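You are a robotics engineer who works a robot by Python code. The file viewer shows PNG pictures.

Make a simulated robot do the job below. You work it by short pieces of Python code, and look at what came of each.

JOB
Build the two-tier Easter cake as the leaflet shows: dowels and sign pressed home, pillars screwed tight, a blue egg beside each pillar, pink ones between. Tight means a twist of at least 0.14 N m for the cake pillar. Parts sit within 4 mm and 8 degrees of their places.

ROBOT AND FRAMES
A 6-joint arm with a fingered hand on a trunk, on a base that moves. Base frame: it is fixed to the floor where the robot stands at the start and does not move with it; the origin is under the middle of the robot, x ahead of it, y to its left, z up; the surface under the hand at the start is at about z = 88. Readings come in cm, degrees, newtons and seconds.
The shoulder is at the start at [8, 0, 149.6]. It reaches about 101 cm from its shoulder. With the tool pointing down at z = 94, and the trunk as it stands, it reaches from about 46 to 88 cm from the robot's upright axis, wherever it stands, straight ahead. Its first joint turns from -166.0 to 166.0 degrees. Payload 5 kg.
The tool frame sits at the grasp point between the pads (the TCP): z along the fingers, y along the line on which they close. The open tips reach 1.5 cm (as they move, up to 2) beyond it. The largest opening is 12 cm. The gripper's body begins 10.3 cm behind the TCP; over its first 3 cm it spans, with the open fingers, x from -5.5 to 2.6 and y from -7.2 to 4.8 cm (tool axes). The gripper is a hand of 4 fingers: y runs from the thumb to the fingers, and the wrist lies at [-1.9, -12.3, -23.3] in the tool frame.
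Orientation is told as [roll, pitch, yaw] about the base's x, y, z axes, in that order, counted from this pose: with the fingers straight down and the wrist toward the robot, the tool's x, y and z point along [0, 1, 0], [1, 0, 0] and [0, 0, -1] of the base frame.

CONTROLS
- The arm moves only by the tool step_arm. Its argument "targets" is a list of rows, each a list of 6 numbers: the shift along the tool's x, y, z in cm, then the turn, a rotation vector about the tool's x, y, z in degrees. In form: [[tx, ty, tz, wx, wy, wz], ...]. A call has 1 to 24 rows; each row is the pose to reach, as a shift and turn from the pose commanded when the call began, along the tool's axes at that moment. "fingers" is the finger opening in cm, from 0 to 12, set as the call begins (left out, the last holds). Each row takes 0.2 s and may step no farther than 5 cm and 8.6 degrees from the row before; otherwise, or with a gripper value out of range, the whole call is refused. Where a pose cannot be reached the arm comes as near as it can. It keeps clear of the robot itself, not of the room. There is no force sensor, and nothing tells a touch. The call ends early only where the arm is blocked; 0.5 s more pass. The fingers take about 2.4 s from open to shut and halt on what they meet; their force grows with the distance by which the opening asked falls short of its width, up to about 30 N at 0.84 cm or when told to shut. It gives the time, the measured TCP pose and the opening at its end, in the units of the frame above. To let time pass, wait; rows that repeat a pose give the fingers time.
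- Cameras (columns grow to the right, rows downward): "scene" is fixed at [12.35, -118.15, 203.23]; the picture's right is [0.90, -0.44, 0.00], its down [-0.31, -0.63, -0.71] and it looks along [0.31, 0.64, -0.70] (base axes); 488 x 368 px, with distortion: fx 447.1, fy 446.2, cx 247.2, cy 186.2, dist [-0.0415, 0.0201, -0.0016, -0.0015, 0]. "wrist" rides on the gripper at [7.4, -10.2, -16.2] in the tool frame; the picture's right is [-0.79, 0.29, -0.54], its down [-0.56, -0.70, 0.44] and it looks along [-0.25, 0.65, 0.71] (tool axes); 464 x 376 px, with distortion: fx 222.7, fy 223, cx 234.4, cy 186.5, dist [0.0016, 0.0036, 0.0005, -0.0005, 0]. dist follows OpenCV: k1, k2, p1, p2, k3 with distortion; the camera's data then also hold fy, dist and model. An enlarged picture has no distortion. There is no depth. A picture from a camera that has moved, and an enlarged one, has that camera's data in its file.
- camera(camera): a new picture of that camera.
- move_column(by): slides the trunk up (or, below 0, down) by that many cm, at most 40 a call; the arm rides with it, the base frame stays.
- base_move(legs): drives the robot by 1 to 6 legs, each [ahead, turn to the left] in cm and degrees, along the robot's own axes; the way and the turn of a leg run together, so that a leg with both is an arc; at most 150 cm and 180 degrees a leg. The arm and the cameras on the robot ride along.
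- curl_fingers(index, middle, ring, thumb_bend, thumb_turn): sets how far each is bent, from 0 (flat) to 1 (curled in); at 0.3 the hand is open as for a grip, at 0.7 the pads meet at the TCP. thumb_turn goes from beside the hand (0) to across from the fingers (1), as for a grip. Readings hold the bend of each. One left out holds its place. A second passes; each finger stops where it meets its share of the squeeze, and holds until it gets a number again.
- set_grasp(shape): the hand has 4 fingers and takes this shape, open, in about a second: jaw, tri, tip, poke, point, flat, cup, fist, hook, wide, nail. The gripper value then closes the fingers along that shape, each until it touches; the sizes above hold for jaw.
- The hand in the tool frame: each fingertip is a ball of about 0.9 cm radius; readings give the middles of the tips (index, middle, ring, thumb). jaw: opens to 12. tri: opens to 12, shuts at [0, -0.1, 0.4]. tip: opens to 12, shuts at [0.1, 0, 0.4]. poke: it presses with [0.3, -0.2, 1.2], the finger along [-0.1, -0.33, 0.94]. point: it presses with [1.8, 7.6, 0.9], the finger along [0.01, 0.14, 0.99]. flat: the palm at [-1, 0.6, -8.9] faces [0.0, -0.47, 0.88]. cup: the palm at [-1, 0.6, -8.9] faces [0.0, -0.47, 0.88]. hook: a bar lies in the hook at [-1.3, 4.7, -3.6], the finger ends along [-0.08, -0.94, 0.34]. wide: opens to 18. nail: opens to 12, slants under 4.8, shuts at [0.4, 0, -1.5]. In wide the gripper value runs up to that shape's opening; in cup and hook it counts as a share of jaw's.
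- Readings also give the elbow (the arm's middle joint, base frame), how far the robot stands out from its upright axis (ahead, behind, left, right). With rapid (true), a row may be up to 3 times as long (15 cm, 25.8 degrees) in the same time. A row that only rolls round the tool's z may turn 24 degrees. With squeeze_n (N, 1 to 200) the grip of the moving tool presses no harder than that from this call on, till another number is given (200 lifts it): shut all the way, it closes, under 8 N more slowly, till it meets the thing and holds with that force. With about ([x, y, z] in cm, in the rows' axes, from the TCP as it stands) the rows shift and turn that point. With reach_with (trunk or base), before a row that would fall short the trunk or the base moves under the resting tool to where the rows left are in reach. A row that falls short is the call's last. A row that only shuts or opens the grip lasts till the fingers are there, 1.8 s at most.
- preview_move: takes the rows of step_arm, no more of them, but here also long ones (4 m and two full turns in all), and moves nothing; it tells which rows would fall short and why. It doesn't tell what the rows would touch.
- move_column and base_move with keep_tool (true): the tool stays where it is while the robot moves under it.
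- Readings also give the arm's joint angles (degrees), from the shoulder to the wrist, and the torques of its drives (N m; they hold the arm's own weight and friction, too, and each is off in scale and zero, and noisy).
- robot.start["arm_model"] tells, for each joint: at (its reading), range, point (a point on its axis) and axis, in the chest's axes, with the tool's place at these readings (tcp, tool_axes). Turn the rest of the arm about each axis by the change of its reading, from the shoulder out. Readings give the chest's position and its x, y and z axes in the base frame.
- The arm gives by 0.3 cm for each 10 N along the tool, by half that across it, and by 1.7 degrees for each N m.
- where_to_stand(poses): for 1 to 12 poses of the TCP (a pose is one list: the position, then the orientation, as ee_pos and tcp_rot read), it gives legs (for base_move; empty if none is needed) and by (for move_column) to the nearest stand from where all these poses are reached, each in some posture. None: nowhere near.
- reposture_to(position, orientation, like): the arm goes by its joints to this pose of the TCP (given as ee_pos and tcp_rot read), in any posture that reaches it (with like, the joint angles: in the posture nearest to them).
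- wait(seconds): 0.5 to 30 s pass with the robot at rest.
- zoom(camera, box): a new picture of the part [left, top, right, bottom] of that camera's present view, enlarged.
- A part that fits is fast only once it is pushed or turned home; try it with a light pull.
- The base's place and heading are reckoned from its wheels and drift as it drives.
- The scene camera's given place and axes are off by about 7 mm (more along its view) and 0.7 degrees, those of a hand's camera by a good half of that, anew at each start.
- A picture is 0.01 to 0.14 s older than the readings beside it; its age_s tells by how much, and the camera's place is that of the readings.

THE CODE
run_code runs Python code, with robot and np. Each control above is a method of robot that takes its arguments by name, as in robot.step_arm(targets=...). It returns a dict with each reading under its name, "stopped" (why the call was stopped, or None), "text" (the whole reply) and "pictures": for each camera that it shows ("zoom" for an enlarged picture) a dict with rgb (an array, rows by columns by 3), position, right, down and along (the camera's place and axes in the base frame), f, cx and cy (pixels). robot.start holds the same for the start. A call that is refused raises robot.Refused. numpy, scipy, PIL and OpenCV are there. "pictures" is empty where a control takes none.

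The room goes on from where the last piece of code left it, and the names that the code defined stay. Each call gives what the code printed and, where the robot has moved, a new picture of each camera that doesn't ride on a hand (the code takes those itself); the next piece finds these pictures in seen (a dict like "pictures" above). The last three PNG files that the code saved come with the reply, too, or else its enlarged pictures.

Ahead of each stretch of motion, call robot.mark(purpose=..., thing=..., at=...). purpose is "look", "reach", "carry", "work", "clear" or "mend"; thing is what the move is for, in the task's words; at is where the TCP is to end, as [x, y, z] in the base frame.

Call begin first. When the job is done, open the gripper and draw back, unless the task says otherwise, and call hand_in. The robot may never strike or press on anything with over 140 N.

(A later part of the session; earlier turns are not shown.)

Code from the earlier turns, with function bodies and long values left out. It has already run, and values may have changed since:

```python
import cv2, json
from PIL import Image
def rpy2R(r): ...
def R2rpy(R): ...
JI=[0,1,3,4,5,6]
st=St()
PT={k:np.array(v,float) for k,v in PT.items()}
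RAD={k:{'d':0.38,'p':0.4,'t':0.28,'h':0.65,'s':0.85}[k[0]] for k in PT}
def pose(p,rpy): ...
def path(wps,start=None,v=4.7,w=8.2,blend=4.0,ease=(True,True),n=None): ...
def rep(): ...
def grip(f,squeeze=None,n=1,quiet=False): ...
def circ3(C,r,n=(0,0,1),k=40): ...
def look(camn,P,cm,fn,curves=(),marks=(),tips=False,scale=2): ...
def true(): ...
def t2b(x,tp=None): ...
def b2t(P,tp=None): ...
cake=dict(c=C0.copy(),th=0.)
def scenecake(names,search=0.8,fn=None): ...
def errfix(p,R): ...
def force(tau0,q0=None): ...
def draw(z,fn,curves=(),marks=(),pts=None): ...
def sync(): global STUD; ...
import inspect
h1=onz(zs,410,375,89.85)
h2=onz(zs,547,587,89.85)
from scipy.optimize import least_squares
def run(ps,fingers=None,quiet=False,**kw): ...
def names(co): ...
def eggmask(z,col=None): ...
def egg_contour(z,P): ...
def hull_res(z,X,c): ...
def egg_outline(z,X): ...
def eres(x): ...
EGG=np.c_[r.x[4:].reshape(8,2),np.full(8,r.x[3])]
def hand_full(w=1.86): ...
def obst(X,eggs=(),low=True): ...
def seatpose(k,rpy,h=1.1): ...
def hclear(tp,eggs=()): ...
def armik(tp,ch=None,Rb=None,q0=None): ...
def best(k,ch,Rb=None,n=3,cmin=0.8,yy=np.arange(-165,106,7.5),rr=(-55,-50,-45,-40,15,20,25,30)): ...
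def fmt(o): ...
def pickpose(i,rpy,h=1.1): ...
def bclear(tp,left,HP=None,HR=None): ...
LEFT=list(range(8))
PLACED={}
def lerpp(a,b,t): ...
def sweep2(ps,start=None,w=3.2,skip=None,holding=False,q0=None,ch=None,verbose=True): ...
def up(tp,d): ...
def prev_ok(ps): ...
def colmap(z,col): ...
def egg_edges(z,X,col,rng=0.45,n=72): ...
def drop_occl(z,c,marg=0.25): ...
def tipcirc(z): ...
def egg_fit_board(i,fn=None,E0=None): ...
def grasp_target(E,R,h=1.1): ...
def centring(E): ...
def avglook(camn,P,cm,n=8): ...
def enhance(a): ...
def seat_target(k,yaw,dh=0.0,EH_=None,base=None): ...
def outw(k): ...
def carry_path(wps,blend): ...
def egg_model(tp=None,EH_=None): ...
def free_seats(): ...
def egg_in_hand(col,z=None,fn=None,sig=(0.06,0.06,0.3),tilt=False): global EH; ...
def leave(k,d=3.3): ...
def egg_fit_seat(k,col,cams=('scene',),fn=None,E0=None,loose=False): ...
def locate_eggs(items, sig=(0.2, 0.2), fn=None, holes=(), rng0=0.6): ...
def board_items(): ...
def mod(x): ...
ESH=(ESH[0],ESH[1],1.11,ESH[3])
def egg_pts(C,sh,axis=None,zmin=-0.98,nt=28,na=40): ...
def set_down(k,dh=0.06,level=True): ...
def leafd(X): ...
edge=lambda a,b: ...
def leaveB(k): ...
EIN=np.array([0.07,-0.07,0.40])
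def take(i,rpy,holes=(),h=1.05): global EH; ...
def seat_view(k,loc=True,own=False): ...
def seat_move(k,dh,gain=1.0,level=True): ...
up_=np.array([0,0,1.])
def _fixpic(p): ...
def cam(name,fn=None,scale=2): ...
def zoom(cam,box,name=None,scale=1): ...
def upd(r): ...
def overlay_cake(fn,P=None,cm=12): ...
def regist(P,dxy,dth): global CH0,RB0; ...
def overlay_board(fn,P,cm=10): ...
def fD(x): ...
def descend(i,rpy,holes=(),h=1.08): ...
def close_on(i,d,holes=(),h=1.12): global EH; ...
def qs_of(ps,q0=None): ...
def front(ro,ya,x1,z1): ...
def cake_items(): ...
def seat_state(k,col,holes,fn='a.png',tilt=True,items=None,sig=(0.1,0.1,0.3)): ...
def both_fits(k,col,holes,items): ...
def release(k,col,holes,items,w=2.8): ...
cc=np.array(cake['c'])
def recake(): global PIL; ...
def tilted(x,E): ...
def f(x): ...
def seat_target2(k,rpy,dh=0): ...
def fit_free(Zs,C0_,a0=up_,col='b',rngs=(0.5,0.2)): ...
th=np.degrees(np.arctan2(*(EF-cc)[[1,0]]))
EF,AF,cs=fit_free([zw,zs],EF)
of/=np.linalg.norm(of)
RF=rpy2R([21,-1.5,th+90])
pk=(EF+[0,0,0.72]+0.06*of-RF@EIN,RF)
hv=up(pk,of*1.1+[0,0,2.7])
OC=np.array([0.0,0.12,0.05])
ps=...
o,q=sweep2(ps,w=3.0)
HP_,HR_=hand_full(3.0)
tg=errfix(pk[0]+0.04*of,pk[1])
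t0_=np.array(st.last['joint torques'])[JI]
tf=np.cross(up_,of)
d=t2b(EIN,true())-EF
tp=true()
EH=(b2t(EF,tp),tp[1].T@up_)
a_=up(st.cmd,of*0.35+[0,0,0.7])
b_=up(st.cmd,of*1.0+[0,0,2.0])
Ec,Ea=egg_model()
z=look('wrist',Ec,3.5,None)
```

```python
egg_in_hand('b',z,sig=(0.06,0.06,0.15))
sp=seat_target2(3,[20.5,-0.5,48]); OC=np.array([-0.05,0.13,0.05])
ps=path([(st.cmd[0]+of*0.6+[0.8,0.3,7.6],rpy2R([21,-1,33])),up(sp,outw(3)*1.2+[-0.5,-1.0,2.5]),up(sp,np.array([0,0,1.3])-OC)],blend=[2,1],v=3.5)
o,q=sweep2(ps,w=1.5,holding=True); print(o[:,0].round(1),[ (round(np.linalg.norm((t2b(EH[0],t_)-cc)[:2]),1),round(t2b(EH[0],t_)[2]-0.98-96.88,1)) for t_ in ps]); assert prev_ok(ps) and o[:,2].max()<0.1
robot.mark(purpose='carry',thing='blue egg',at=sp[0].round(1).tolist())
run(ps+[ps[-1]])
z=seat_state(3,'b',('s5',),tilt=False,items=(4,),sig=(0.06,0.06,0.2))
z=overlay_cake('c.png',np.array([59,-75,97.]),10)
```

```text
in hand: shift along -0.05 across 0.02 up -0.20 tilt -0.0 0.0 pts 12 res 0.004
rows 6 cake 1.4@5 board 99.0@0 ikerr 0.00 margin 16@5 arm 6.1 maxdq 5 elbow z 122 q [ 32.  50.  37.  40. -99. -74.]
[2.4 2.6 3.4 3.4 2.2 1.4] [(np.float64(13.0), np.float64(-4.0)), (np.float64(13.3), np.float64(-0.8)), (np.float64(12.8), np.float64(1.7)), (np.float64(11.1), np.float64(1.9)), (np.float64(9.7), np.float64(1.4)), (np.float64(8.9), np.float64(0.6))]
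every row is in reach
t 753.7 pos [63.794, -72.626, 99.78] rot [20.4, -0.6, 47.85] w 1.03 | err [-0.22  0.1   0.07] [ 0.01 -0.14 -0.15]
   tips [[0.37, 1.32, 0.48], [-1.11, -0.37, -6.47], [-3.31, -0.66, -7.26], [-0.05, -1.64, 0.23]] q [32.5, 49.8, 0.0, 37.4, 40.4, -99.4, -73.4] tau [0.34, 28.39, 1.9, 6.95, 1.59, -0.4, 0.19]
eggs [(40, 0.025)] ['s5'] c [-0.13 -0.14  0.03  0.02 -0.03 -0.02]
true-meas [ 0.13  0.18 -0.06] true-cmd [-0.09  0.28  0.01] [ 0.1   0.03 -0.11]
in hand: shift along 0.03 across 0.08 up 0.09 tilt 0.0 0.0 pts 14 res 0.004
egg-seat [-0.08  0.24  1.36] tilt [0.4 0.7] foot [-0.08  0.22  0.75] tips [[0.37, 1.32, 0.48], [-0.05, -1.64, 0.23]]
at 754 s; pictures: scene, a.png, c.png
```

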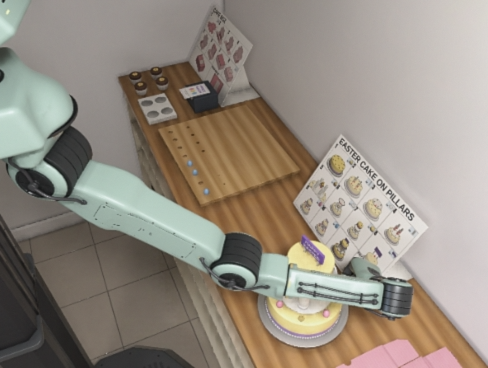

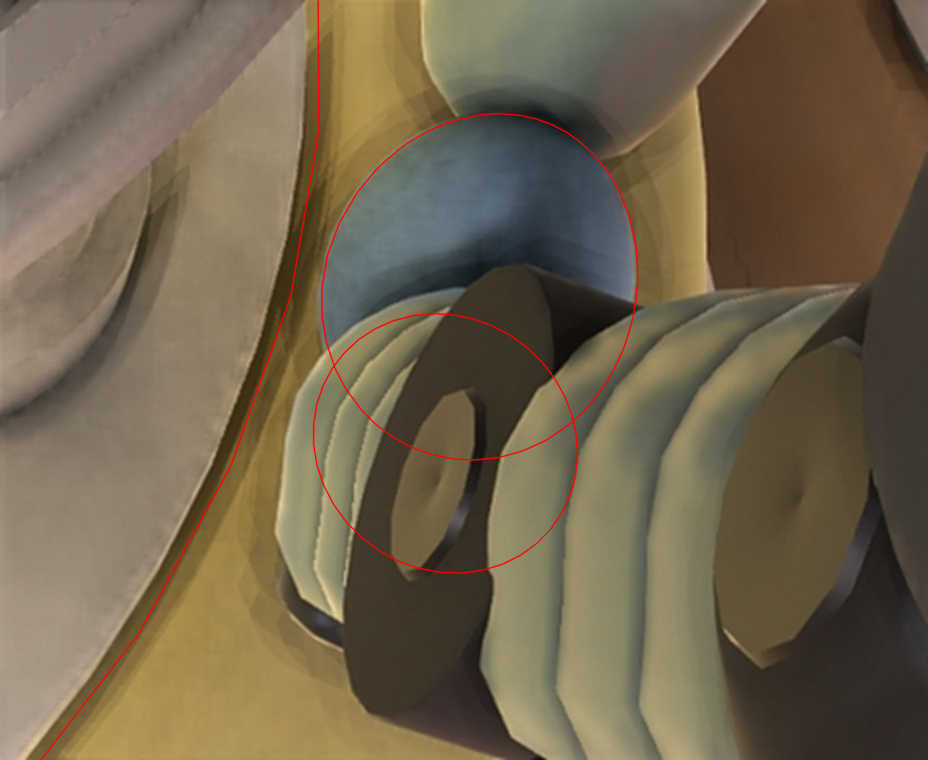

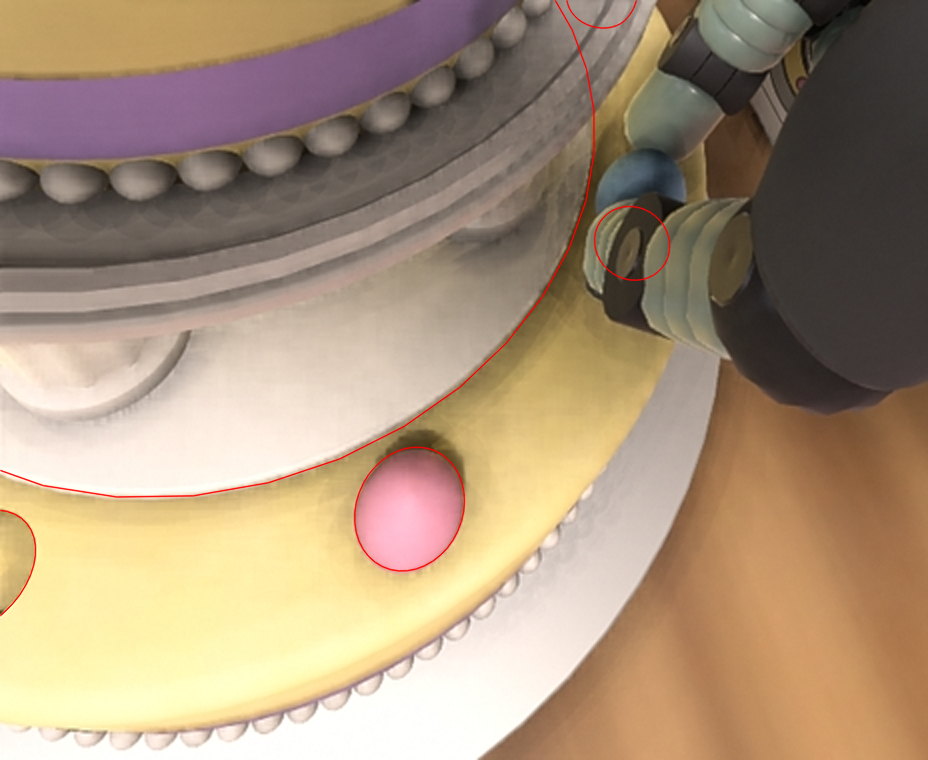

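```python
def lower_to(k,dh):
    Ec,Ea=egg_model(); e_=Ec-0.5*Ea+[0,0,0.5]-PT['s%d'%k]-[0,0,0.37]; h=e_[2]-dh
    a_=up(st.cmd,[-e_[0],-e_[1],-h*0.35]); b_=up(a_,[0,0,-h*0.35]); c_=up(a_,[0,0,-h*0.65]); run([a_,b_,c_,c_] if h>0.5 else [a_,c_,c_])
def thumb_h(): return [round(t2b(st.last['fingertips'][j],true())[2]-96.88,2) for j in (0,3)]
print(thumb_h()); t0_=np.array(st.last['joint torques'])[JI]
lower_to(3,0.38); print(force(t0_))
z=seat_state(3,'b',('s5',),tilt=False,items=(4,),sig=(0.04,0.04,0.1)); print(thumb_h())
```

```text
[np.float64(2.54), np.float64(2.59)]
t 754.5 pos [64.043, -72.728, 98.73] rot [20.5, -0.6, 47.85] w 1.14 | err [-0.05  0.23 -0.  ] [ 0.07 -0.07 -0.15]
   tips [[0.25, 1.37, 0.52], [-1.11, -0.37, -6.47], [-3.3, -0.74, -7.46], [0.09, -1.64, 0.4]] q [32.6, 51.2, 0.0, 32.9, 40.2, -97.2, -75.5] tau [-1.23, 28.31, 3.29, 8.51, 1.54, -0.6, 0.14]
[-0.1 -0.6 -0.3]
eggs [(40, 0.021)] ['s5'] c [-0.09 -0.21  0.17  0.04 -0.02 -0.02]
true-meas [-0.08  0.13  0.01] true-cmd [-0.13  0.35  0.  ] [ 0.16 -0.01 -0.1 ]
in hand: shift along -0.01 across 0.11 up -0.04 tilt 0.0 0.0 pts 21 res 0.012
egg-seat [-0.13  0.15  0.33] tilt [0.4 0.6] foot [-0.13  0.14 -0.28] tips [[0.25, 1.37, 0.52], [0.09, -1.64, 0.4]]
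[np.float64(1.47), np.float64(1.49)]
at 755 s; pictures: scene, a.png
```

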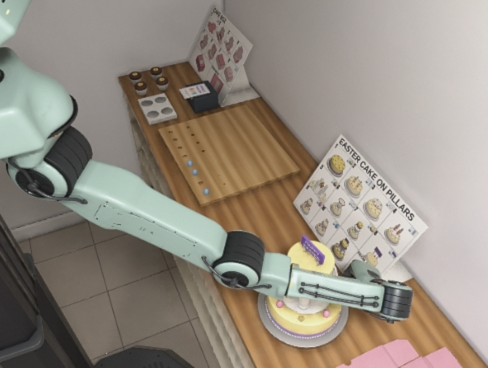

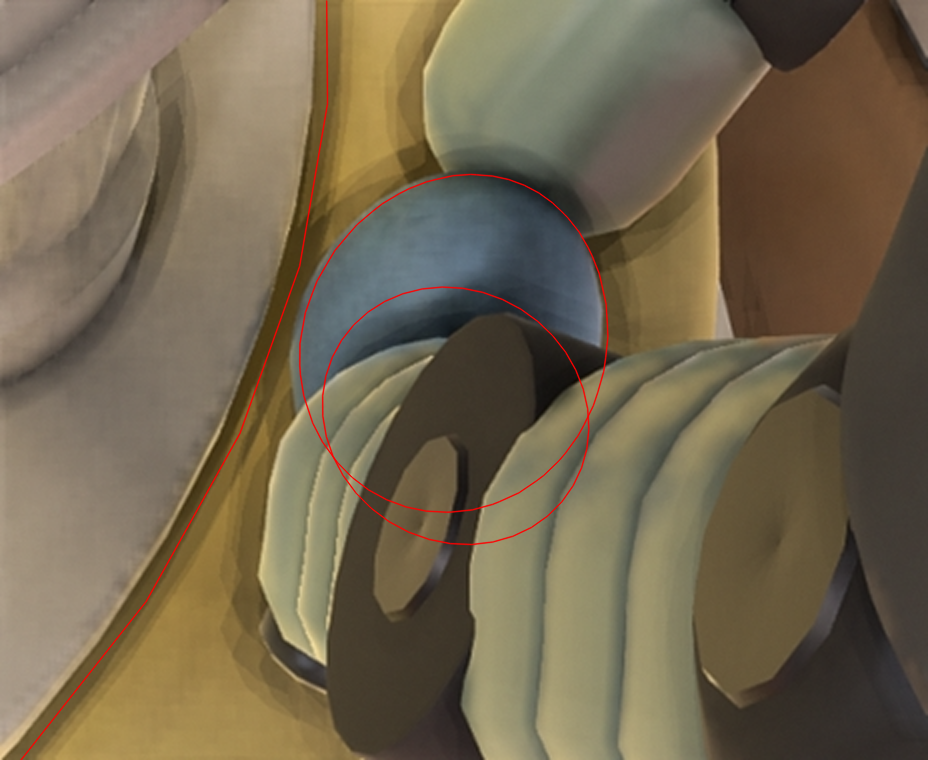

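```python
Ec,Ea=egg_model(); z=avglook('wrist',Ec,1.8,6); z['rgb']=np.clip(z['avg'],0,255).astype(np.uint8)
def colmap(z,col):
    im=cv2.GaussianBlur(z['rgb'],(0,0),0.9).astype(np.float32); s_=im.sum(2)+15
    return (im[...,0]+im[...,2]-2*im[...,1])/s_ if col=='p' else (im[...,2]-im[...,0])/s_+0.05
c=egg_edges(z,egg_pts(Ec,ESH,axis=Ea),'b',0.25,n=120)
im=cv2.resize(np.clip(z['avg']*1.5,0,255).astype(np.uint8),None,fx=2,fy=2,interpolation=cv2.INTER_CUBIC); Image.fromarray(im).save('b.png')
draw(z,'a.png',curves=[egg_outline(z,egg_pts(Ec,ESH,axis=Ea)),circ3(PT['s3'],0.86,up_),circ3(Ec-0.98*Ea,0.43,Ea)],pts=c[:,:2])
```

```text
at 755 s; pictures: b.png, a.png
```

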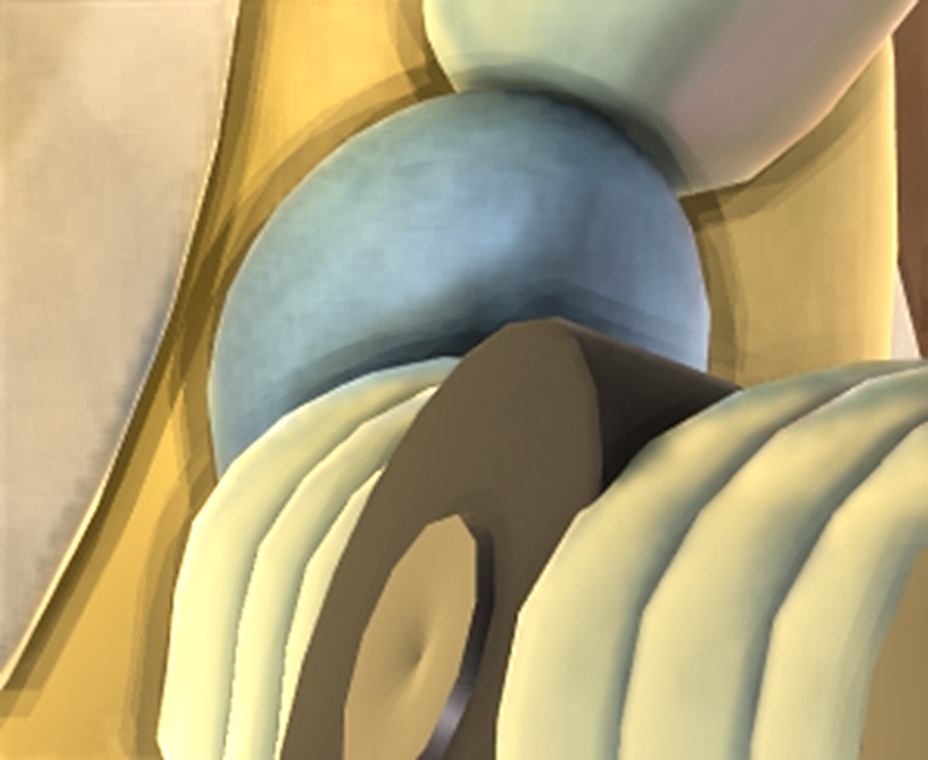

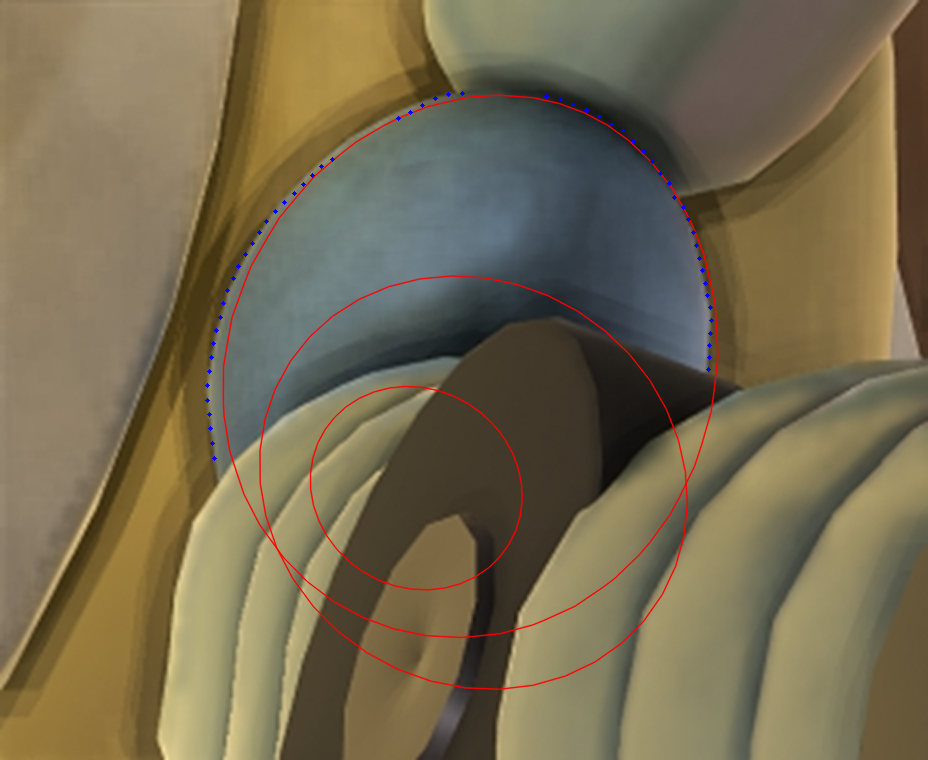

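```python
tp=true(); cpts=drop_occl(z,c,0.0)[:,:2]; print(len(cpts))
u=tp[1][:,1]-Ea*(tp[1][:,1]@Ea); u/=np.linalg.norm(u); v=np.cross(Ea,u); print('v',v.round(2),'outw',outw(3).round(2))
F=np.array(st.last['fingertips']); Pm=t2b((F[0]+F[3])/2,tp); print('egg rel pinch mid',[(round((Ec-Pm)@w_,2)) for w_ in (u,v,Ea)])
for phi in (-25,-18,-12,-6,0,6,12):
    a_=Ea*np.cos(np.radians(phi))+v*np.sin(np.radians(phi))
    f=lambda x:np.r_[hull_res(z,egg_pts(Ec+x[0]*u+x[1]*v+x[2]*Ea,ESH,axis=a_),cpts)/0.01/np.sqrt(len(cpts)/10),x/[0.06,0.3,0.3]]
    r_=least_squares(f,np.zeros(3),x_scale=0.1); C_=Ec+r_.x[0]*u+r_.x[1]*v+r_.x[2]*Ea
    print(phi,r_.x.round(2),'cost %.1f'%r_.cost,'rms %.4f'%np.sqrt(np.mean(hull_res(z,egg_pts(C_,ESH,axis=a_),cpts)**2)),'foot',(C_-0.98*a_-PT['s3']).round(2),'pinch off axis %.2f, above equator %.2f'%((Pm-C_)@np.cross(a_,u),(Pm-C_)@a_))
```

```text
59
v [-0.74  0.67 -0.  ] outw [ 0.78 -0.62  0.  ]
egg rel pinch mid [np.float64(-0.05), np.float64(0.15), np.float64(-0.79)]
-25 [ 0.61  0.08 -1.02] cost 184.5 rms 0.0502 foot [-0.09  0.91 -1.22] pinch off axis 0.56, above equator 1.74
-18 [ 0.39  0.07 -0.64] cost 79.0 rms 0.0335 foot [-0.16  0.67 -0.88] pinch off axis 0.23, above equator 1.43
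-12 [ 0.2   0.06 -0.33] cost 27.2 rms 0.0205 foot [-0.2   0.46 -0.59] pinch off axis 0.02, above equator 1.14
-6 [ 0.03  0.05 -0.05] cost 6.6 rms 0.0113 foot [-0.23  0.26 -0.33] pinch off axis -0.12, above equator 0.86
0 [-0.11  0.04  0.18] cost 11.0 rms 0.0136 foot [-0.23  0.09 -0.1 ] pinch off axis -0.19, above equator 0.61
6 [-0.21  0.02  0.36] cost 34.8 rms 0.0235 foot [-0.21 -0.07  0.08] pinch off axis -0.22, above equator 0.42
12 [-0.29 -0.    0.48] cost 74.2 rms 0.0349 foot [-0.18 -0.21  0.23] pinch off axis -0.21, above equator 0.27
at 755 s; pictures: none, as the robot has not moved
```

```python
phi=-5; a_=Ea*np.cos(np.radians(phi))+v*np.sin(np.radians(phi)); C_=Ec+0.01*u+0.05*v; EH=(b2t(C_,tp),tp[1].T@a_)
a1=up(st.cmd,[0.19,-0.19,-0.02]); b1=up(a1,[0,0,-0.14]); run([a1,b1,b1]); print(force(t0_))
z=seat_state(3,'b',('s5',),tilt=True,items=(4,),sig=(0.04,0.1,0.1)); print(thumb_h())
```

```text
t 755.2 pos [64.28, -73.13, 98.65] rot [20.5, -0.6, 47.85] w 1.14 | err [-0.    0.01  0.08] [ 0.07 -0.07 -0.15]
   tips [[0.25, 1.37, 0.52], [-1.11, -0.37, -6.47], [-3.3, -0.74, -7.46], [0.09, -1.64, 0.4]] q [32.7, 52.7, 0.0, 29.8, 40.0, -95.9, -76.6] tau [-0.45, 28.22, 2.11, 7.91, 1.52, -0.53, 0.15]
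[ 0.  -0.2 -0.1]
eggs [(40, 0.03)] ['s5'] c [-0.08 -0.13  0.05  0.02 -0.02 -0.02]
true-meas [-0.06  0.23 -0.02] true-cmd [-0.06  0.25  0.05] [ 0.2   0.03 -0.18]
in hand: shift along -0.01 across -0.00 up -0.02 tilt 2.4 0.8 pts 36 res 0.006
egg-seat [ 0.09 -0.11  0.2 ] tilt [ 5.1 -0.4] foot [ 0.01 -0.1  -0.4 ] tips [[0.25, 1.37, 0.52], [0.09, -1.64, 0.4]]
[np.float64(1.36), np.float64(1.39)]
at 755 s; pictures: scene, a.png
```

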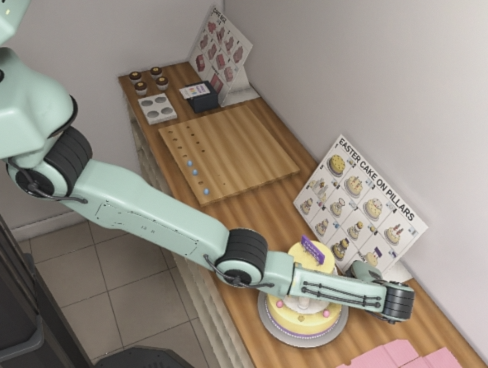

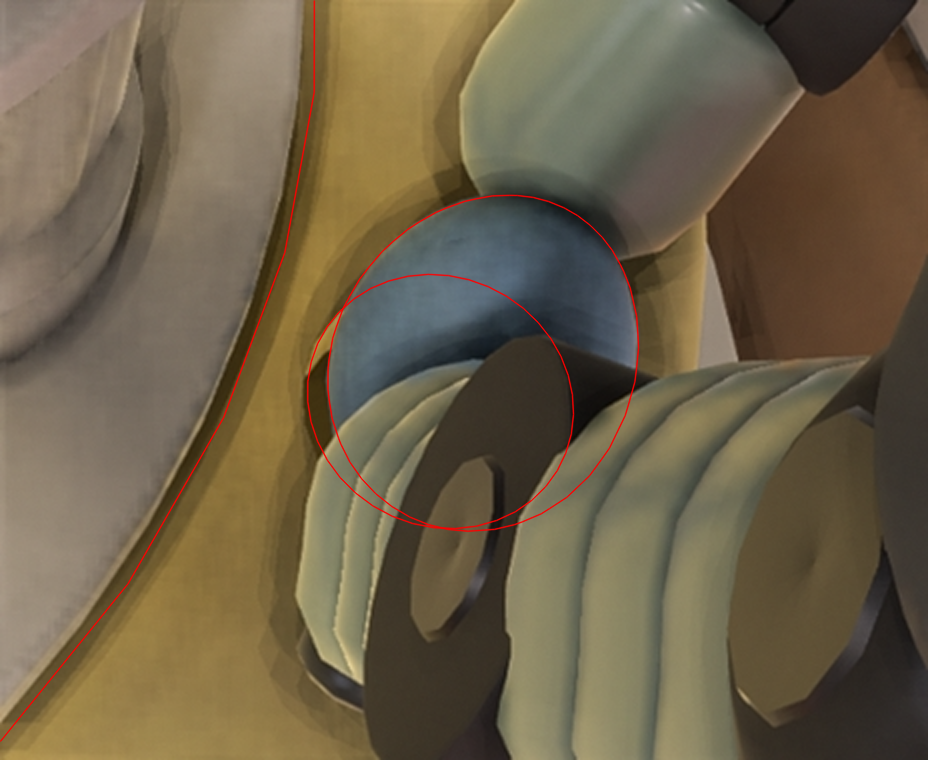

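```python
release(3,'b',('s5',),(4,),w=2.7)
```

```text
t 756.9 pos [64.29, -73.12, 98.64] rot [20.5, -0.6, 47.75] w 2.75 | err [0.01 0.02 0.07] [ 0.07 -0.07 -0.25]
   tips [[0.12, 2.25, 0.48], [-1.15, -0.38, -5.71], [-3.33, -0.9, -6.54], [-0.01, -2.35, 0.41]] q [32.7, 52.6, 0.0, 29.9, 40.0, -95.9, -76.6] tau [-0.49, 28.78, 1.79, 7.24, 1.49, -0.57, 0.14]
force change [ 0.2 -0.   0. ]
eggs [(40, 0.016)] ['s5'] c [-0.09 -0.14  0.06  0.04 -0.07 -0.12]
true-meas [-0.07  0.26 -0.01] true-cmd [-0.06  0.28  0.05] [ 0.15 -0.03 -0.09]
at 757 s; pictures: scene, b.png
```

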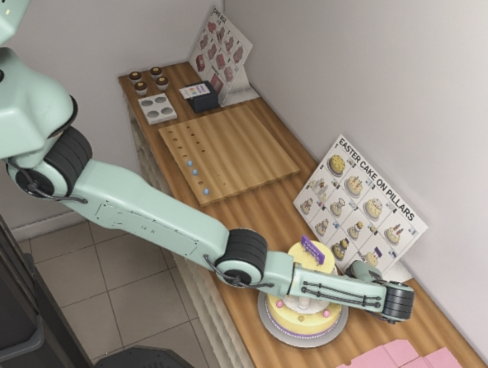

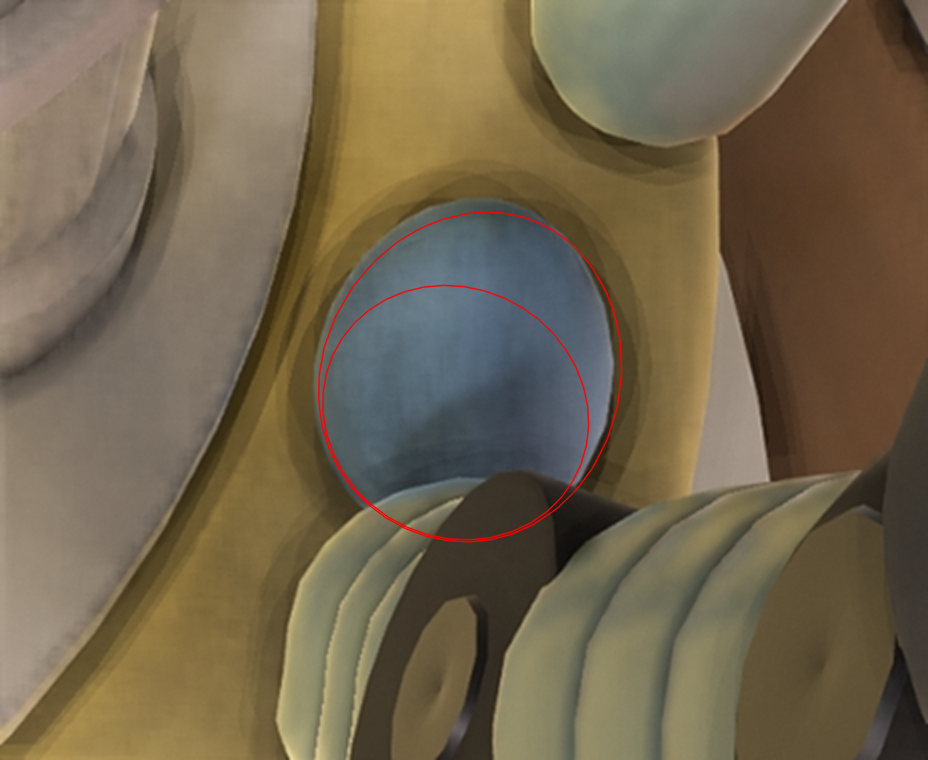

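```python
pk=pickpose(7,[20,1,-40],h=1.2); OB=np.array([0.05,0.05,0.15])
ps0,w0=leave(3); w0=up(st.cmd,outw(3)*1.2+[-1.3,-1.6,3.2])
ps=ps0+path([w0,pose([59,-79.5,102.5],[20,-2,12])]+front(10,-72,42.6,103)[::-1]+[pose([51,-30,101],[17,0,-46]),up(pk,[0.5,-2.5,5.5]),up(pk,np.array([0,0,2.6])-OB)],start=ps0[-1],ease=(False,True),blend=[1.5,4,5,6,6,6,2])
o,q=sweep2(ps,w=2.8,skip=7); print(o[:20,0].round(1),o[:,3].round(0),'q2 min',qs_of(ps)[:,1].min().round(1)); assert prev_ok(ps) and qs_of(ps)[:,1].min()>-12.5 and o[3:,0].min()>1 and o[:,2].max()<0.1
print('pick clearance',bclear(pk,[4,5]),armik(pk,q0=q)[1:3])
robot.mark(purpose='reach',thing='blue egg',at=pk[0].round(1).tolist())
run(ps+[ps[-1]],fingers=3.0)
PT['g1']=h1; PT['g2']=h2; RAD['g1']=RAD['g2']=0.33
c=locate_eggs(board_items(),holes=('h6','g1','g2')); d=centring(EGG[7]); z=overlay_board('a.png',np.array([50,-11,90.]))
scenecake(['s5','s7'],search=0.8); sync(); cc=np.array(cake['c']); recake()
ims=[egg_fit_seat(k,'b' if k%2 else 'p')[1][0] for k in (3,4,6)]; Image.fromarray(np.hstack(ims)).save('b.png')
```

```text
rows 29 cake 0.5@0 board 4.6@28 ikerr 0.02 margin 11@16 arm 6.5 maxdq 14 elbow z 109 q [-57.   8.  98. -37. -89.  96.]
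[0.5 0.6 0.9 2.1 2.7 2.8 3.1 3.1 3.1 3.3 4.1 4.6 4.7 4.2 3.4 3.2 2.8 2.
 1.9 3. ] [18. 17. 14. 14. 15. 16. 18. 20. 22. 25. 27. 29. 25. 19. 15. 12. 11. 12.
 13. 16. 17. 16. 16. 17. 18. 20. 22. 24. 26.] q2 min -12.0
every row is in reach
pick clearance 2.200280543888155 (np.float64(0.00022185920110125875), np.float64(29.211092563570574))
t 764.0 pos [48.262, -15.233, 94.01] rot [20.2, 0.8, -40.35] w 2.93 | err [0.03 0.04 0.16] [ 0.02 -0.28 -0.35]
   tips [[0.12, 2.45, 0.48], [-1.11, -0.39, -5.55], [-3.33, -0.9, -6.54], [-0.04, -2.5, 0.45]] q [-56.8, 8.0, 0.0, 97.8, -37.7, -89.5, 96.4] tau [0.25, 15.35, 1.5, 8.83, -0.99, 0.67, 0.2]
eggs [(40, 0.023), (21, 0.014)] ['h6', 'g1', 'g2'] c [-0.02  0.1  -0.08  0.05 -0.24 -0.15]
true-meas [-0.14  0.02 -0.03] true-cmd [-0.11  0.05  0.13] [-0.11 -0.32 -0.06]
pinch middle - egg: along -0.08 across -0.10; balls over board 3.69 3.72
cake [ 56.73 -67.12   2.44] change [-0.01 -0.   -0.05] {'s5': 0.0, 's7': 0.0}
seat 3 offset [ 0.03 -0.    0.02] tilt [-0.   8.8] [72]
seat 4 offset [ 0.02 -0.04 -0.01] tilt [ 1.  -0.6] [72]
seat 6 offset [ 0.04 -0.02  0.  ] tilt [ 2.3 -0.4] [72]
at 764 s; pictures: scene, a.png, b.png
```

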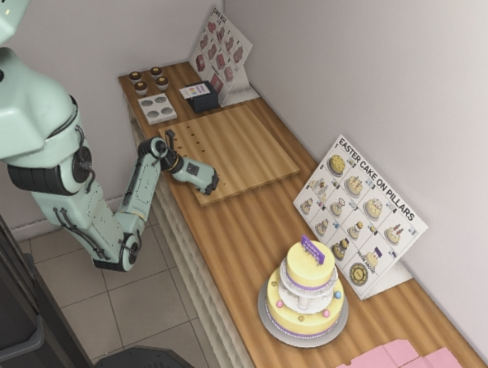

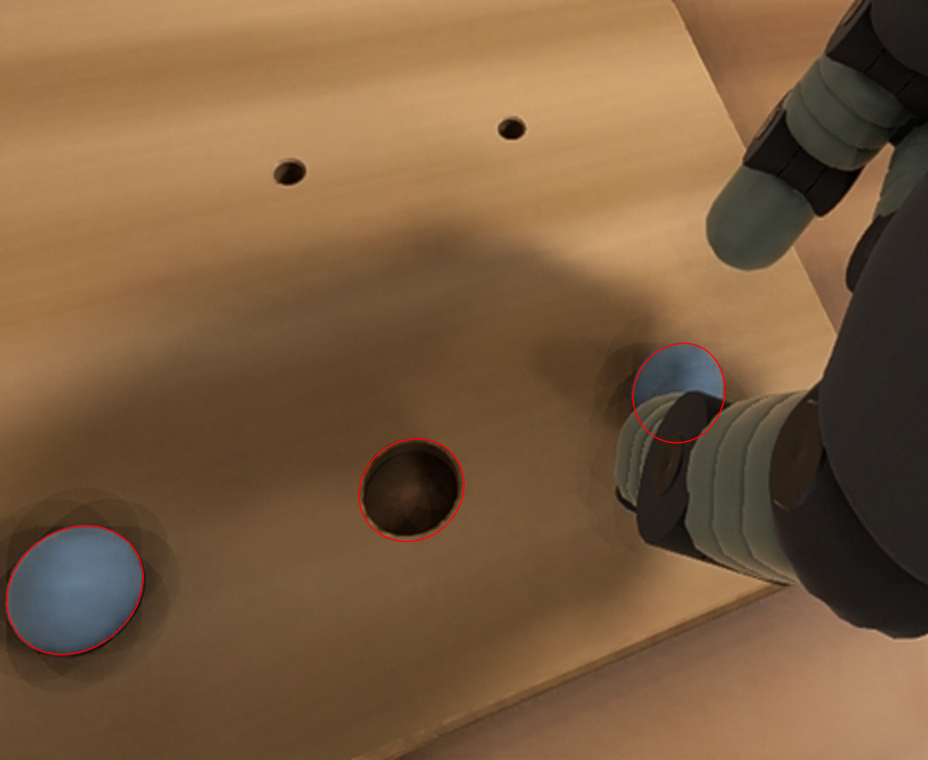

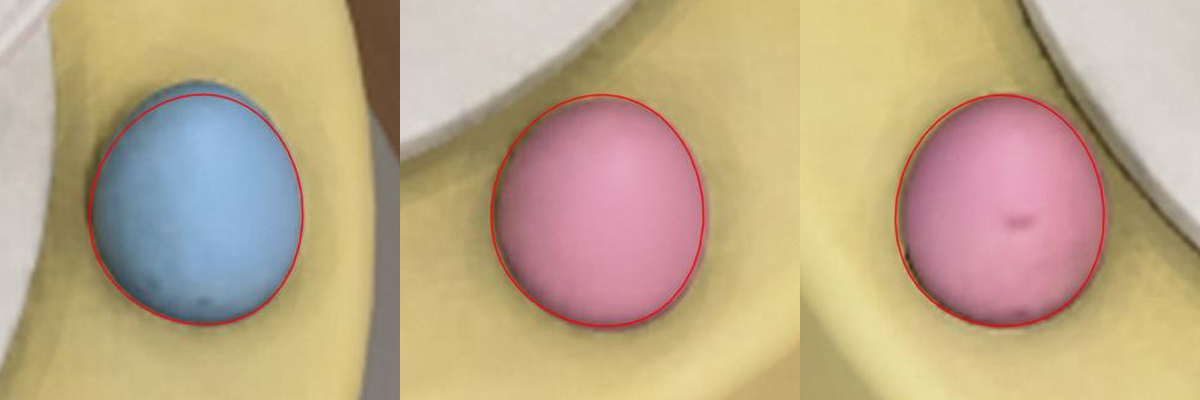

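```python
HO=('h6','g1','g2'); t0_=np.array(st.last['joint torques'])[JI]
d=descend(7,[20,1,-40],holes=HO,h=1.22); rep(); print(force(t0_))
```

```text
eggs [(40, 0.026), (32, 0.013)] ['h6', 'g1', 'g2'] c [ 0.03 -0.02 -0.02  0.1  -0.21 -0.14]
true-meas [-0.08 -0.01 -0.11] true-cmd [-0.    0.12  0.12] [ 0.2  -0.05 -0.05]
pinch middle - egg: along 0.08 across 0.11; balls over board 1.10 1.19
d [0.1  0.07 0.73]
t 764.8 pos [48.463, -15.145, 91.53] rot [20.0, 1.4, -40.35] w 2.93 | err [0.08 0.13 0.24] [ 0.15 -0.02 -0.41]
   tips [[0.12, 2.45, 0.48], [-1.11, -0.39, -5.55], [-3.33, -0.9, -6.54], [-0.04, -2.5, 0.45]] q [-56.3, 7.8, 0.0, 93.9, -37.1, -86.1, 98.5] tau [-0.28, 14.8, 2.24, 8.57, -1.04, 0.52, 0.18]
[ 0.8  0.5 -0.3]
at 765 s; pictures: scene, b.png, a.png
```

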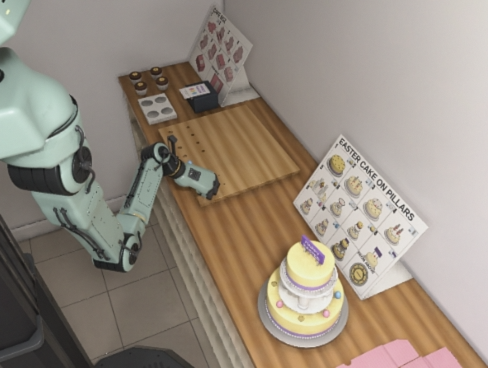

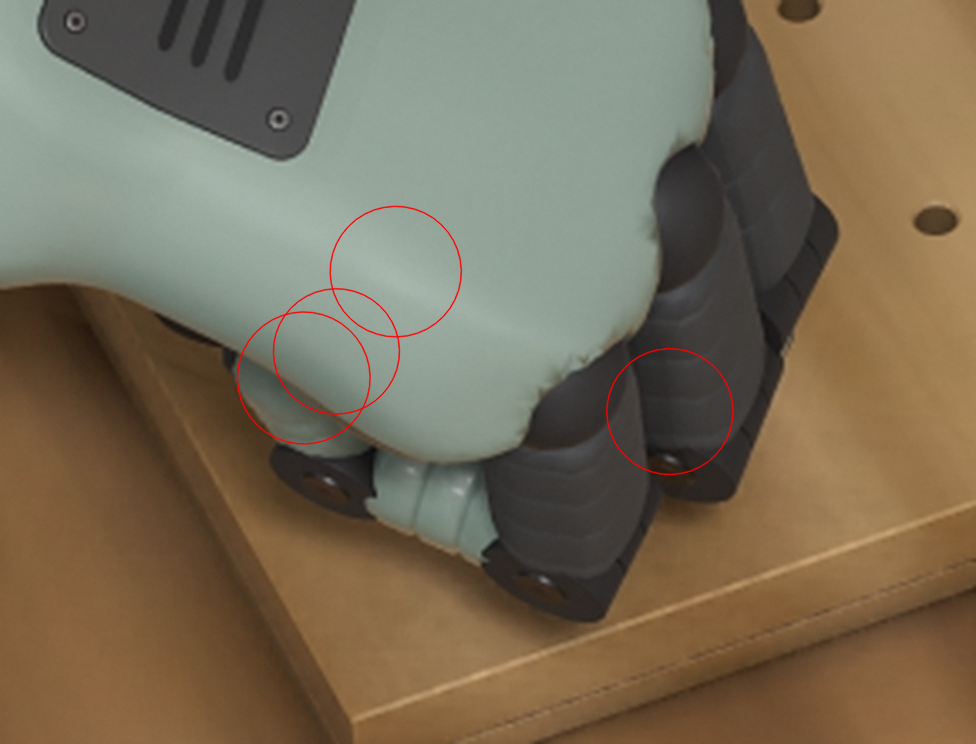

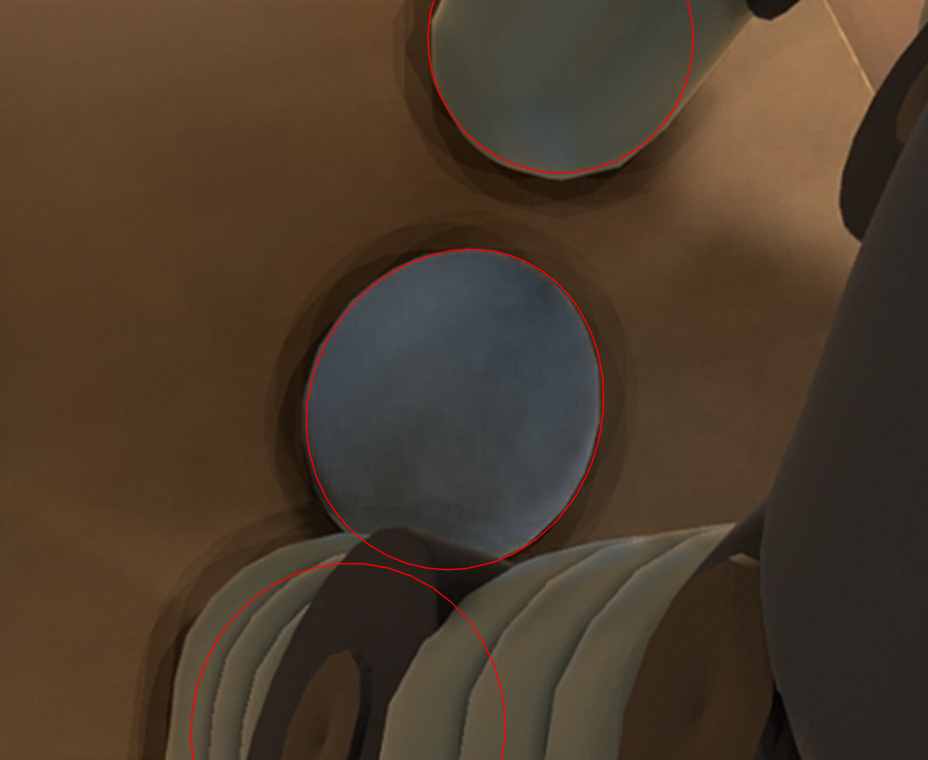

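```python
def close_on(i,d,holes=(),sq=3.5,dz=0.0):
    global EH
    if np.hypot(d[0],d[1])>0.07: run([up(st.cmd,[-0.8*d[0],-0.8*d[1],dz])],quiet=True); grip(0.8,sq,n=4)
    else: run([up(st.cmd,[0,0,dz])]*5,fingers=0.8,squeeze_n=sq)
    LEFT.remove(i); locate_eggs(board_items(),rng0=0.45,holes=holes); tp=true(); centring(EGG[i])
    z=look('wrist',EGG[i]+[0,0,0.5],3,None); zz=look('scene',EGG[i]+[0,0,1],4,None)
    c=drop_occl(z,egg_edges(z,egg_pts(EGG[i],ESH,zmin=-0.48),'b',0.3,n=100),0.1)[:,:2]
    def f(x):
        C_,a_=tilted(x,EGG[i]); X=egg_pts(C_,ESH,axis=a_,nt=40); X=np.r_[X[X[:,2]>89.85],circ3(np.r_[EGG[i,:2],89.85],0.84,up_)]; rr=hull_res(z,X,c); return np.r_[np.sign(rr)*np.sqrt(np.log1p((rr/0.02)**2))/np.sqrt(len(c)/6),x[:2]/8,x[2:]/0.04]
    rr=least_squares(f,np.zeros(4),x_scale=[3,3,.1,.1]); print('lean',rr.x.round(2),len(c)); C_,a_=tilted(rr.x,EGG[i])
    EH=(b2t(C_,tp),tp[1].T@a_); print('EH',EH[0].round(2))
    draw(zz,'b.png',curves=[egg_outline(zz,egg_pts(EGG[i],ESH,zmin=-0.48))]); draw(z,'a.png',curves=[egg_outline(z,egg_pts(EGG[i],ESH,zmin=-0.48))],pts=c)
close_on(7,d,holes=HO)
```

```text
t 766.7 pos [48.293, -15.133, 91.4] rot [20.0, 1.4, -40.35] w 1.17 | err [-0.01  0.19  0.11] [ 0.15 -0.02 -0.41]
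   tips [[0.26, 1.37, 0.51], [-1.13, -0.37, -6.16], [-3.21, -0.76, -7.11], [0.0, -1.54, 0.45]] q [-56.4, 7.7, 0.0, 94.1, -37.2, -86.2, 98.6] tau [-0.82, 14.53, 1.47, 9.04, -1.01, 0.49, 0.11]
eggs [(40, 0.024)] ['h6', 'g1', 'g2'] c [ 0.23  0.18  0.06  0.1  -0.11 -0.21]
true-meas [-0.01 -0.06  0.02] true-cmd [-0.03  0.14  0.12] [ 0.15 -0.02 -0.08]
pinch middle - egg: along -0.03 across 0.11; balls over board 1.14 1.18
lean [0.66 0.18 0.01 0.02] 40
EH [-0.17 -0.03  1.09]
at 767 s; pictures: scene, b.png, a.png
```

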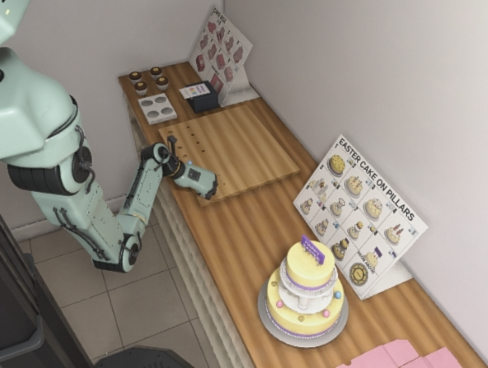

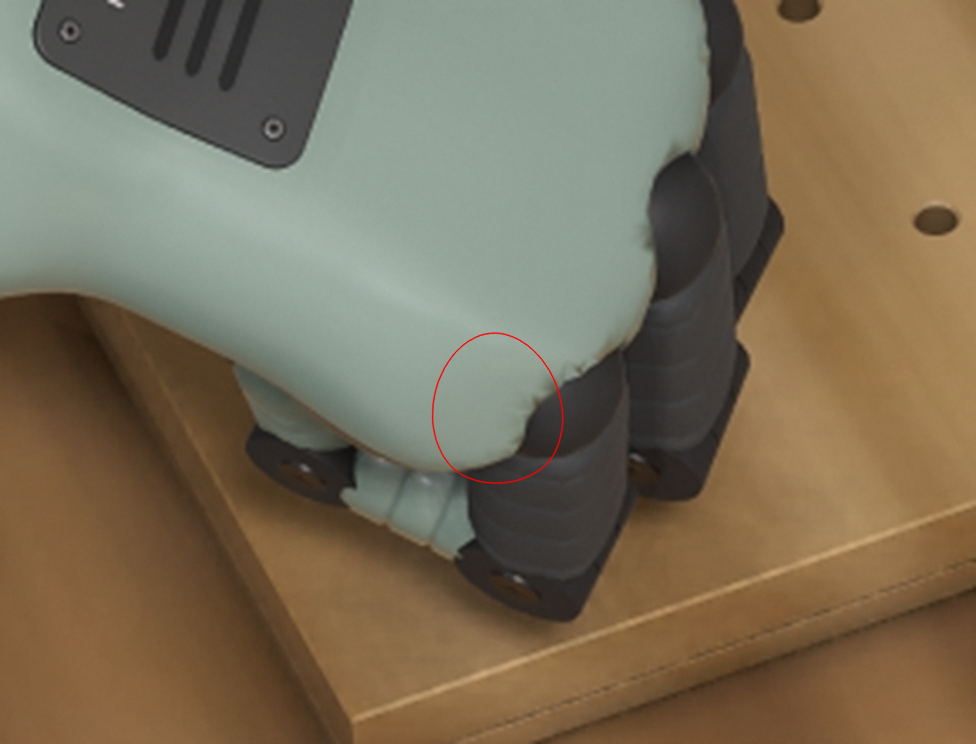

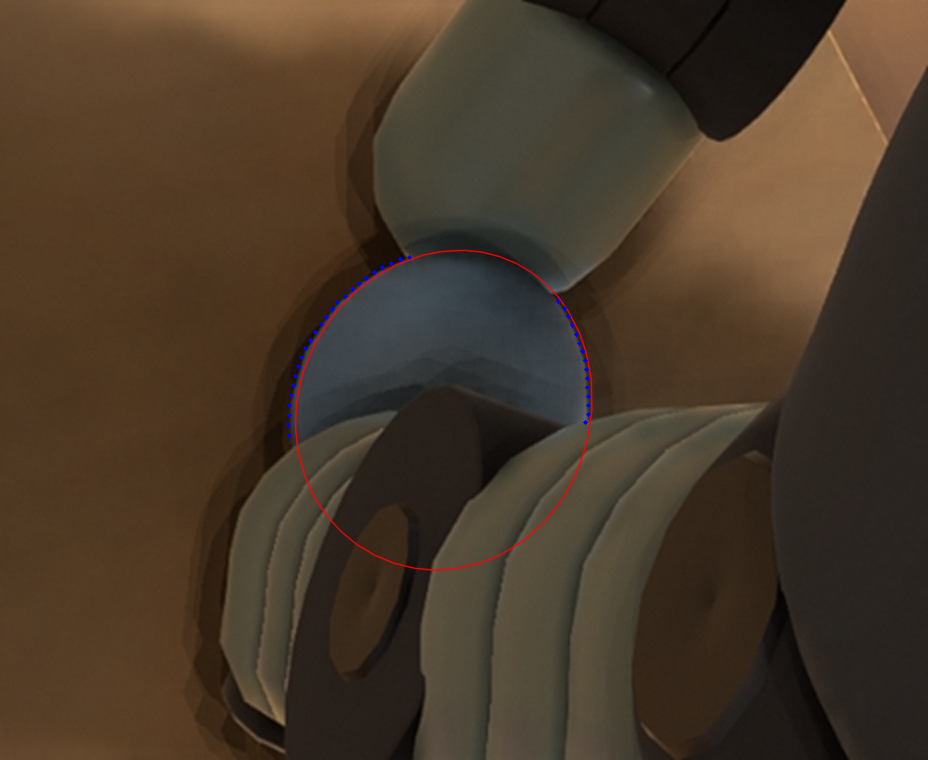

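```python
sp=seat_target(5,-41,0,base=(20,1.4)); sp=up(sp,[0,0,-0.11]); print(sp[0],R2rpy(sp[1])); OC=np.array([0.0,0.1,0.0])
ps=carry_path([up(st.cmd,[0.7,-2,6.5]),pose([50,-48,102.5],[13,0,-57]),pose([42.8,-65,102.5],[10,0,-72]),up(sp,outw(5)*2.8+[-1.2,1.0,3]),up(sp,np.array([0,0,1.3])-OC)],[3,6,5,2])
o,q=sweep2(ps,w=1.5,holding=True); print(o[:,0].round(1),'q2 min',qs_of(ps)[:,1].min().round(1)); assert prev_ok(ps) and qs_of(ps)[:,1].min()>-12.8 and o[:,2].max()<0.1 and o[:,0].min()>1.1
robot.mark(purpose='carry',thing='blue egg',at=sp[0].round(1).tolist())
run(ps+[ps[-1]])
z=seat_state(5,'b',('s7',),tilt=False,items=(6,),sig=(0.06,0.06,0.2)); print(thumb_h())
z=overlay_cake('c.png',np.array([49,-69,97.]),10)
```

```text
[ 51.15062967 -74.19488524  98.33240026] [ 20.56460789   1.00551335 -40.98814842]
rows 19 cake 1.3@18 board 2.3@0 ikerr 0.01 margin 12@13 arm 11.9 maxdq 13 elbow z 109 q [ 38.   1. 116.  16. -80.  10.]
[ 2.3  3.   4.9  8.1 11.  11.7 12.4 13.  11.4  7.6  4.2  2.3  2.1  2.3
  2.5  2.5  2.8  2.7  1.3] q2 min -10.9
every row is in reach
t 771.3 pos [51.283, -73.988, 99.78] rot [20.3, 0.8, -40.85] w 1.0 | err [0.13 0.31 0.15] [-0.33  0.02  0.14]
   tips [[0.26, 1.37, 0.51], [-1.06, -0.35, -6.39], [-3.25, -0.76, -7.32], [0.06, -1.46, 0.41]] q [37.7, 1.1, 0.0, 116.2, 15.7, -79.7, 10.5] tau [-0.07, 11.81, 1.94, 8.67, 0.85, 1.19, 0.2]
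eggs [(40, 0.025)] ['s7'] c [ 0.06 -0.01 -0.02 -0.01  0.02  0.04]
true-meas [-0.14  0.01 -0.03] true-cmd [-0.01  0.31  0.11] [-0.13  0.05 -0.02]
in hand: shift along -0.00 across 0.05 up -0.06 tilt 0.0 0.0 pts 20 res 0.004
egg-seat [0.02 0.25 1.36] tilt [0.  0.1] foot [0.02 0.24 0.75] tips [[0.26, 1.37, 0.51], [0.06, -1.46, 0.41]]
[np.float64(2.46), np.float64(2.53)]
at 771 s; pictures: scene, a.png, c.png
```

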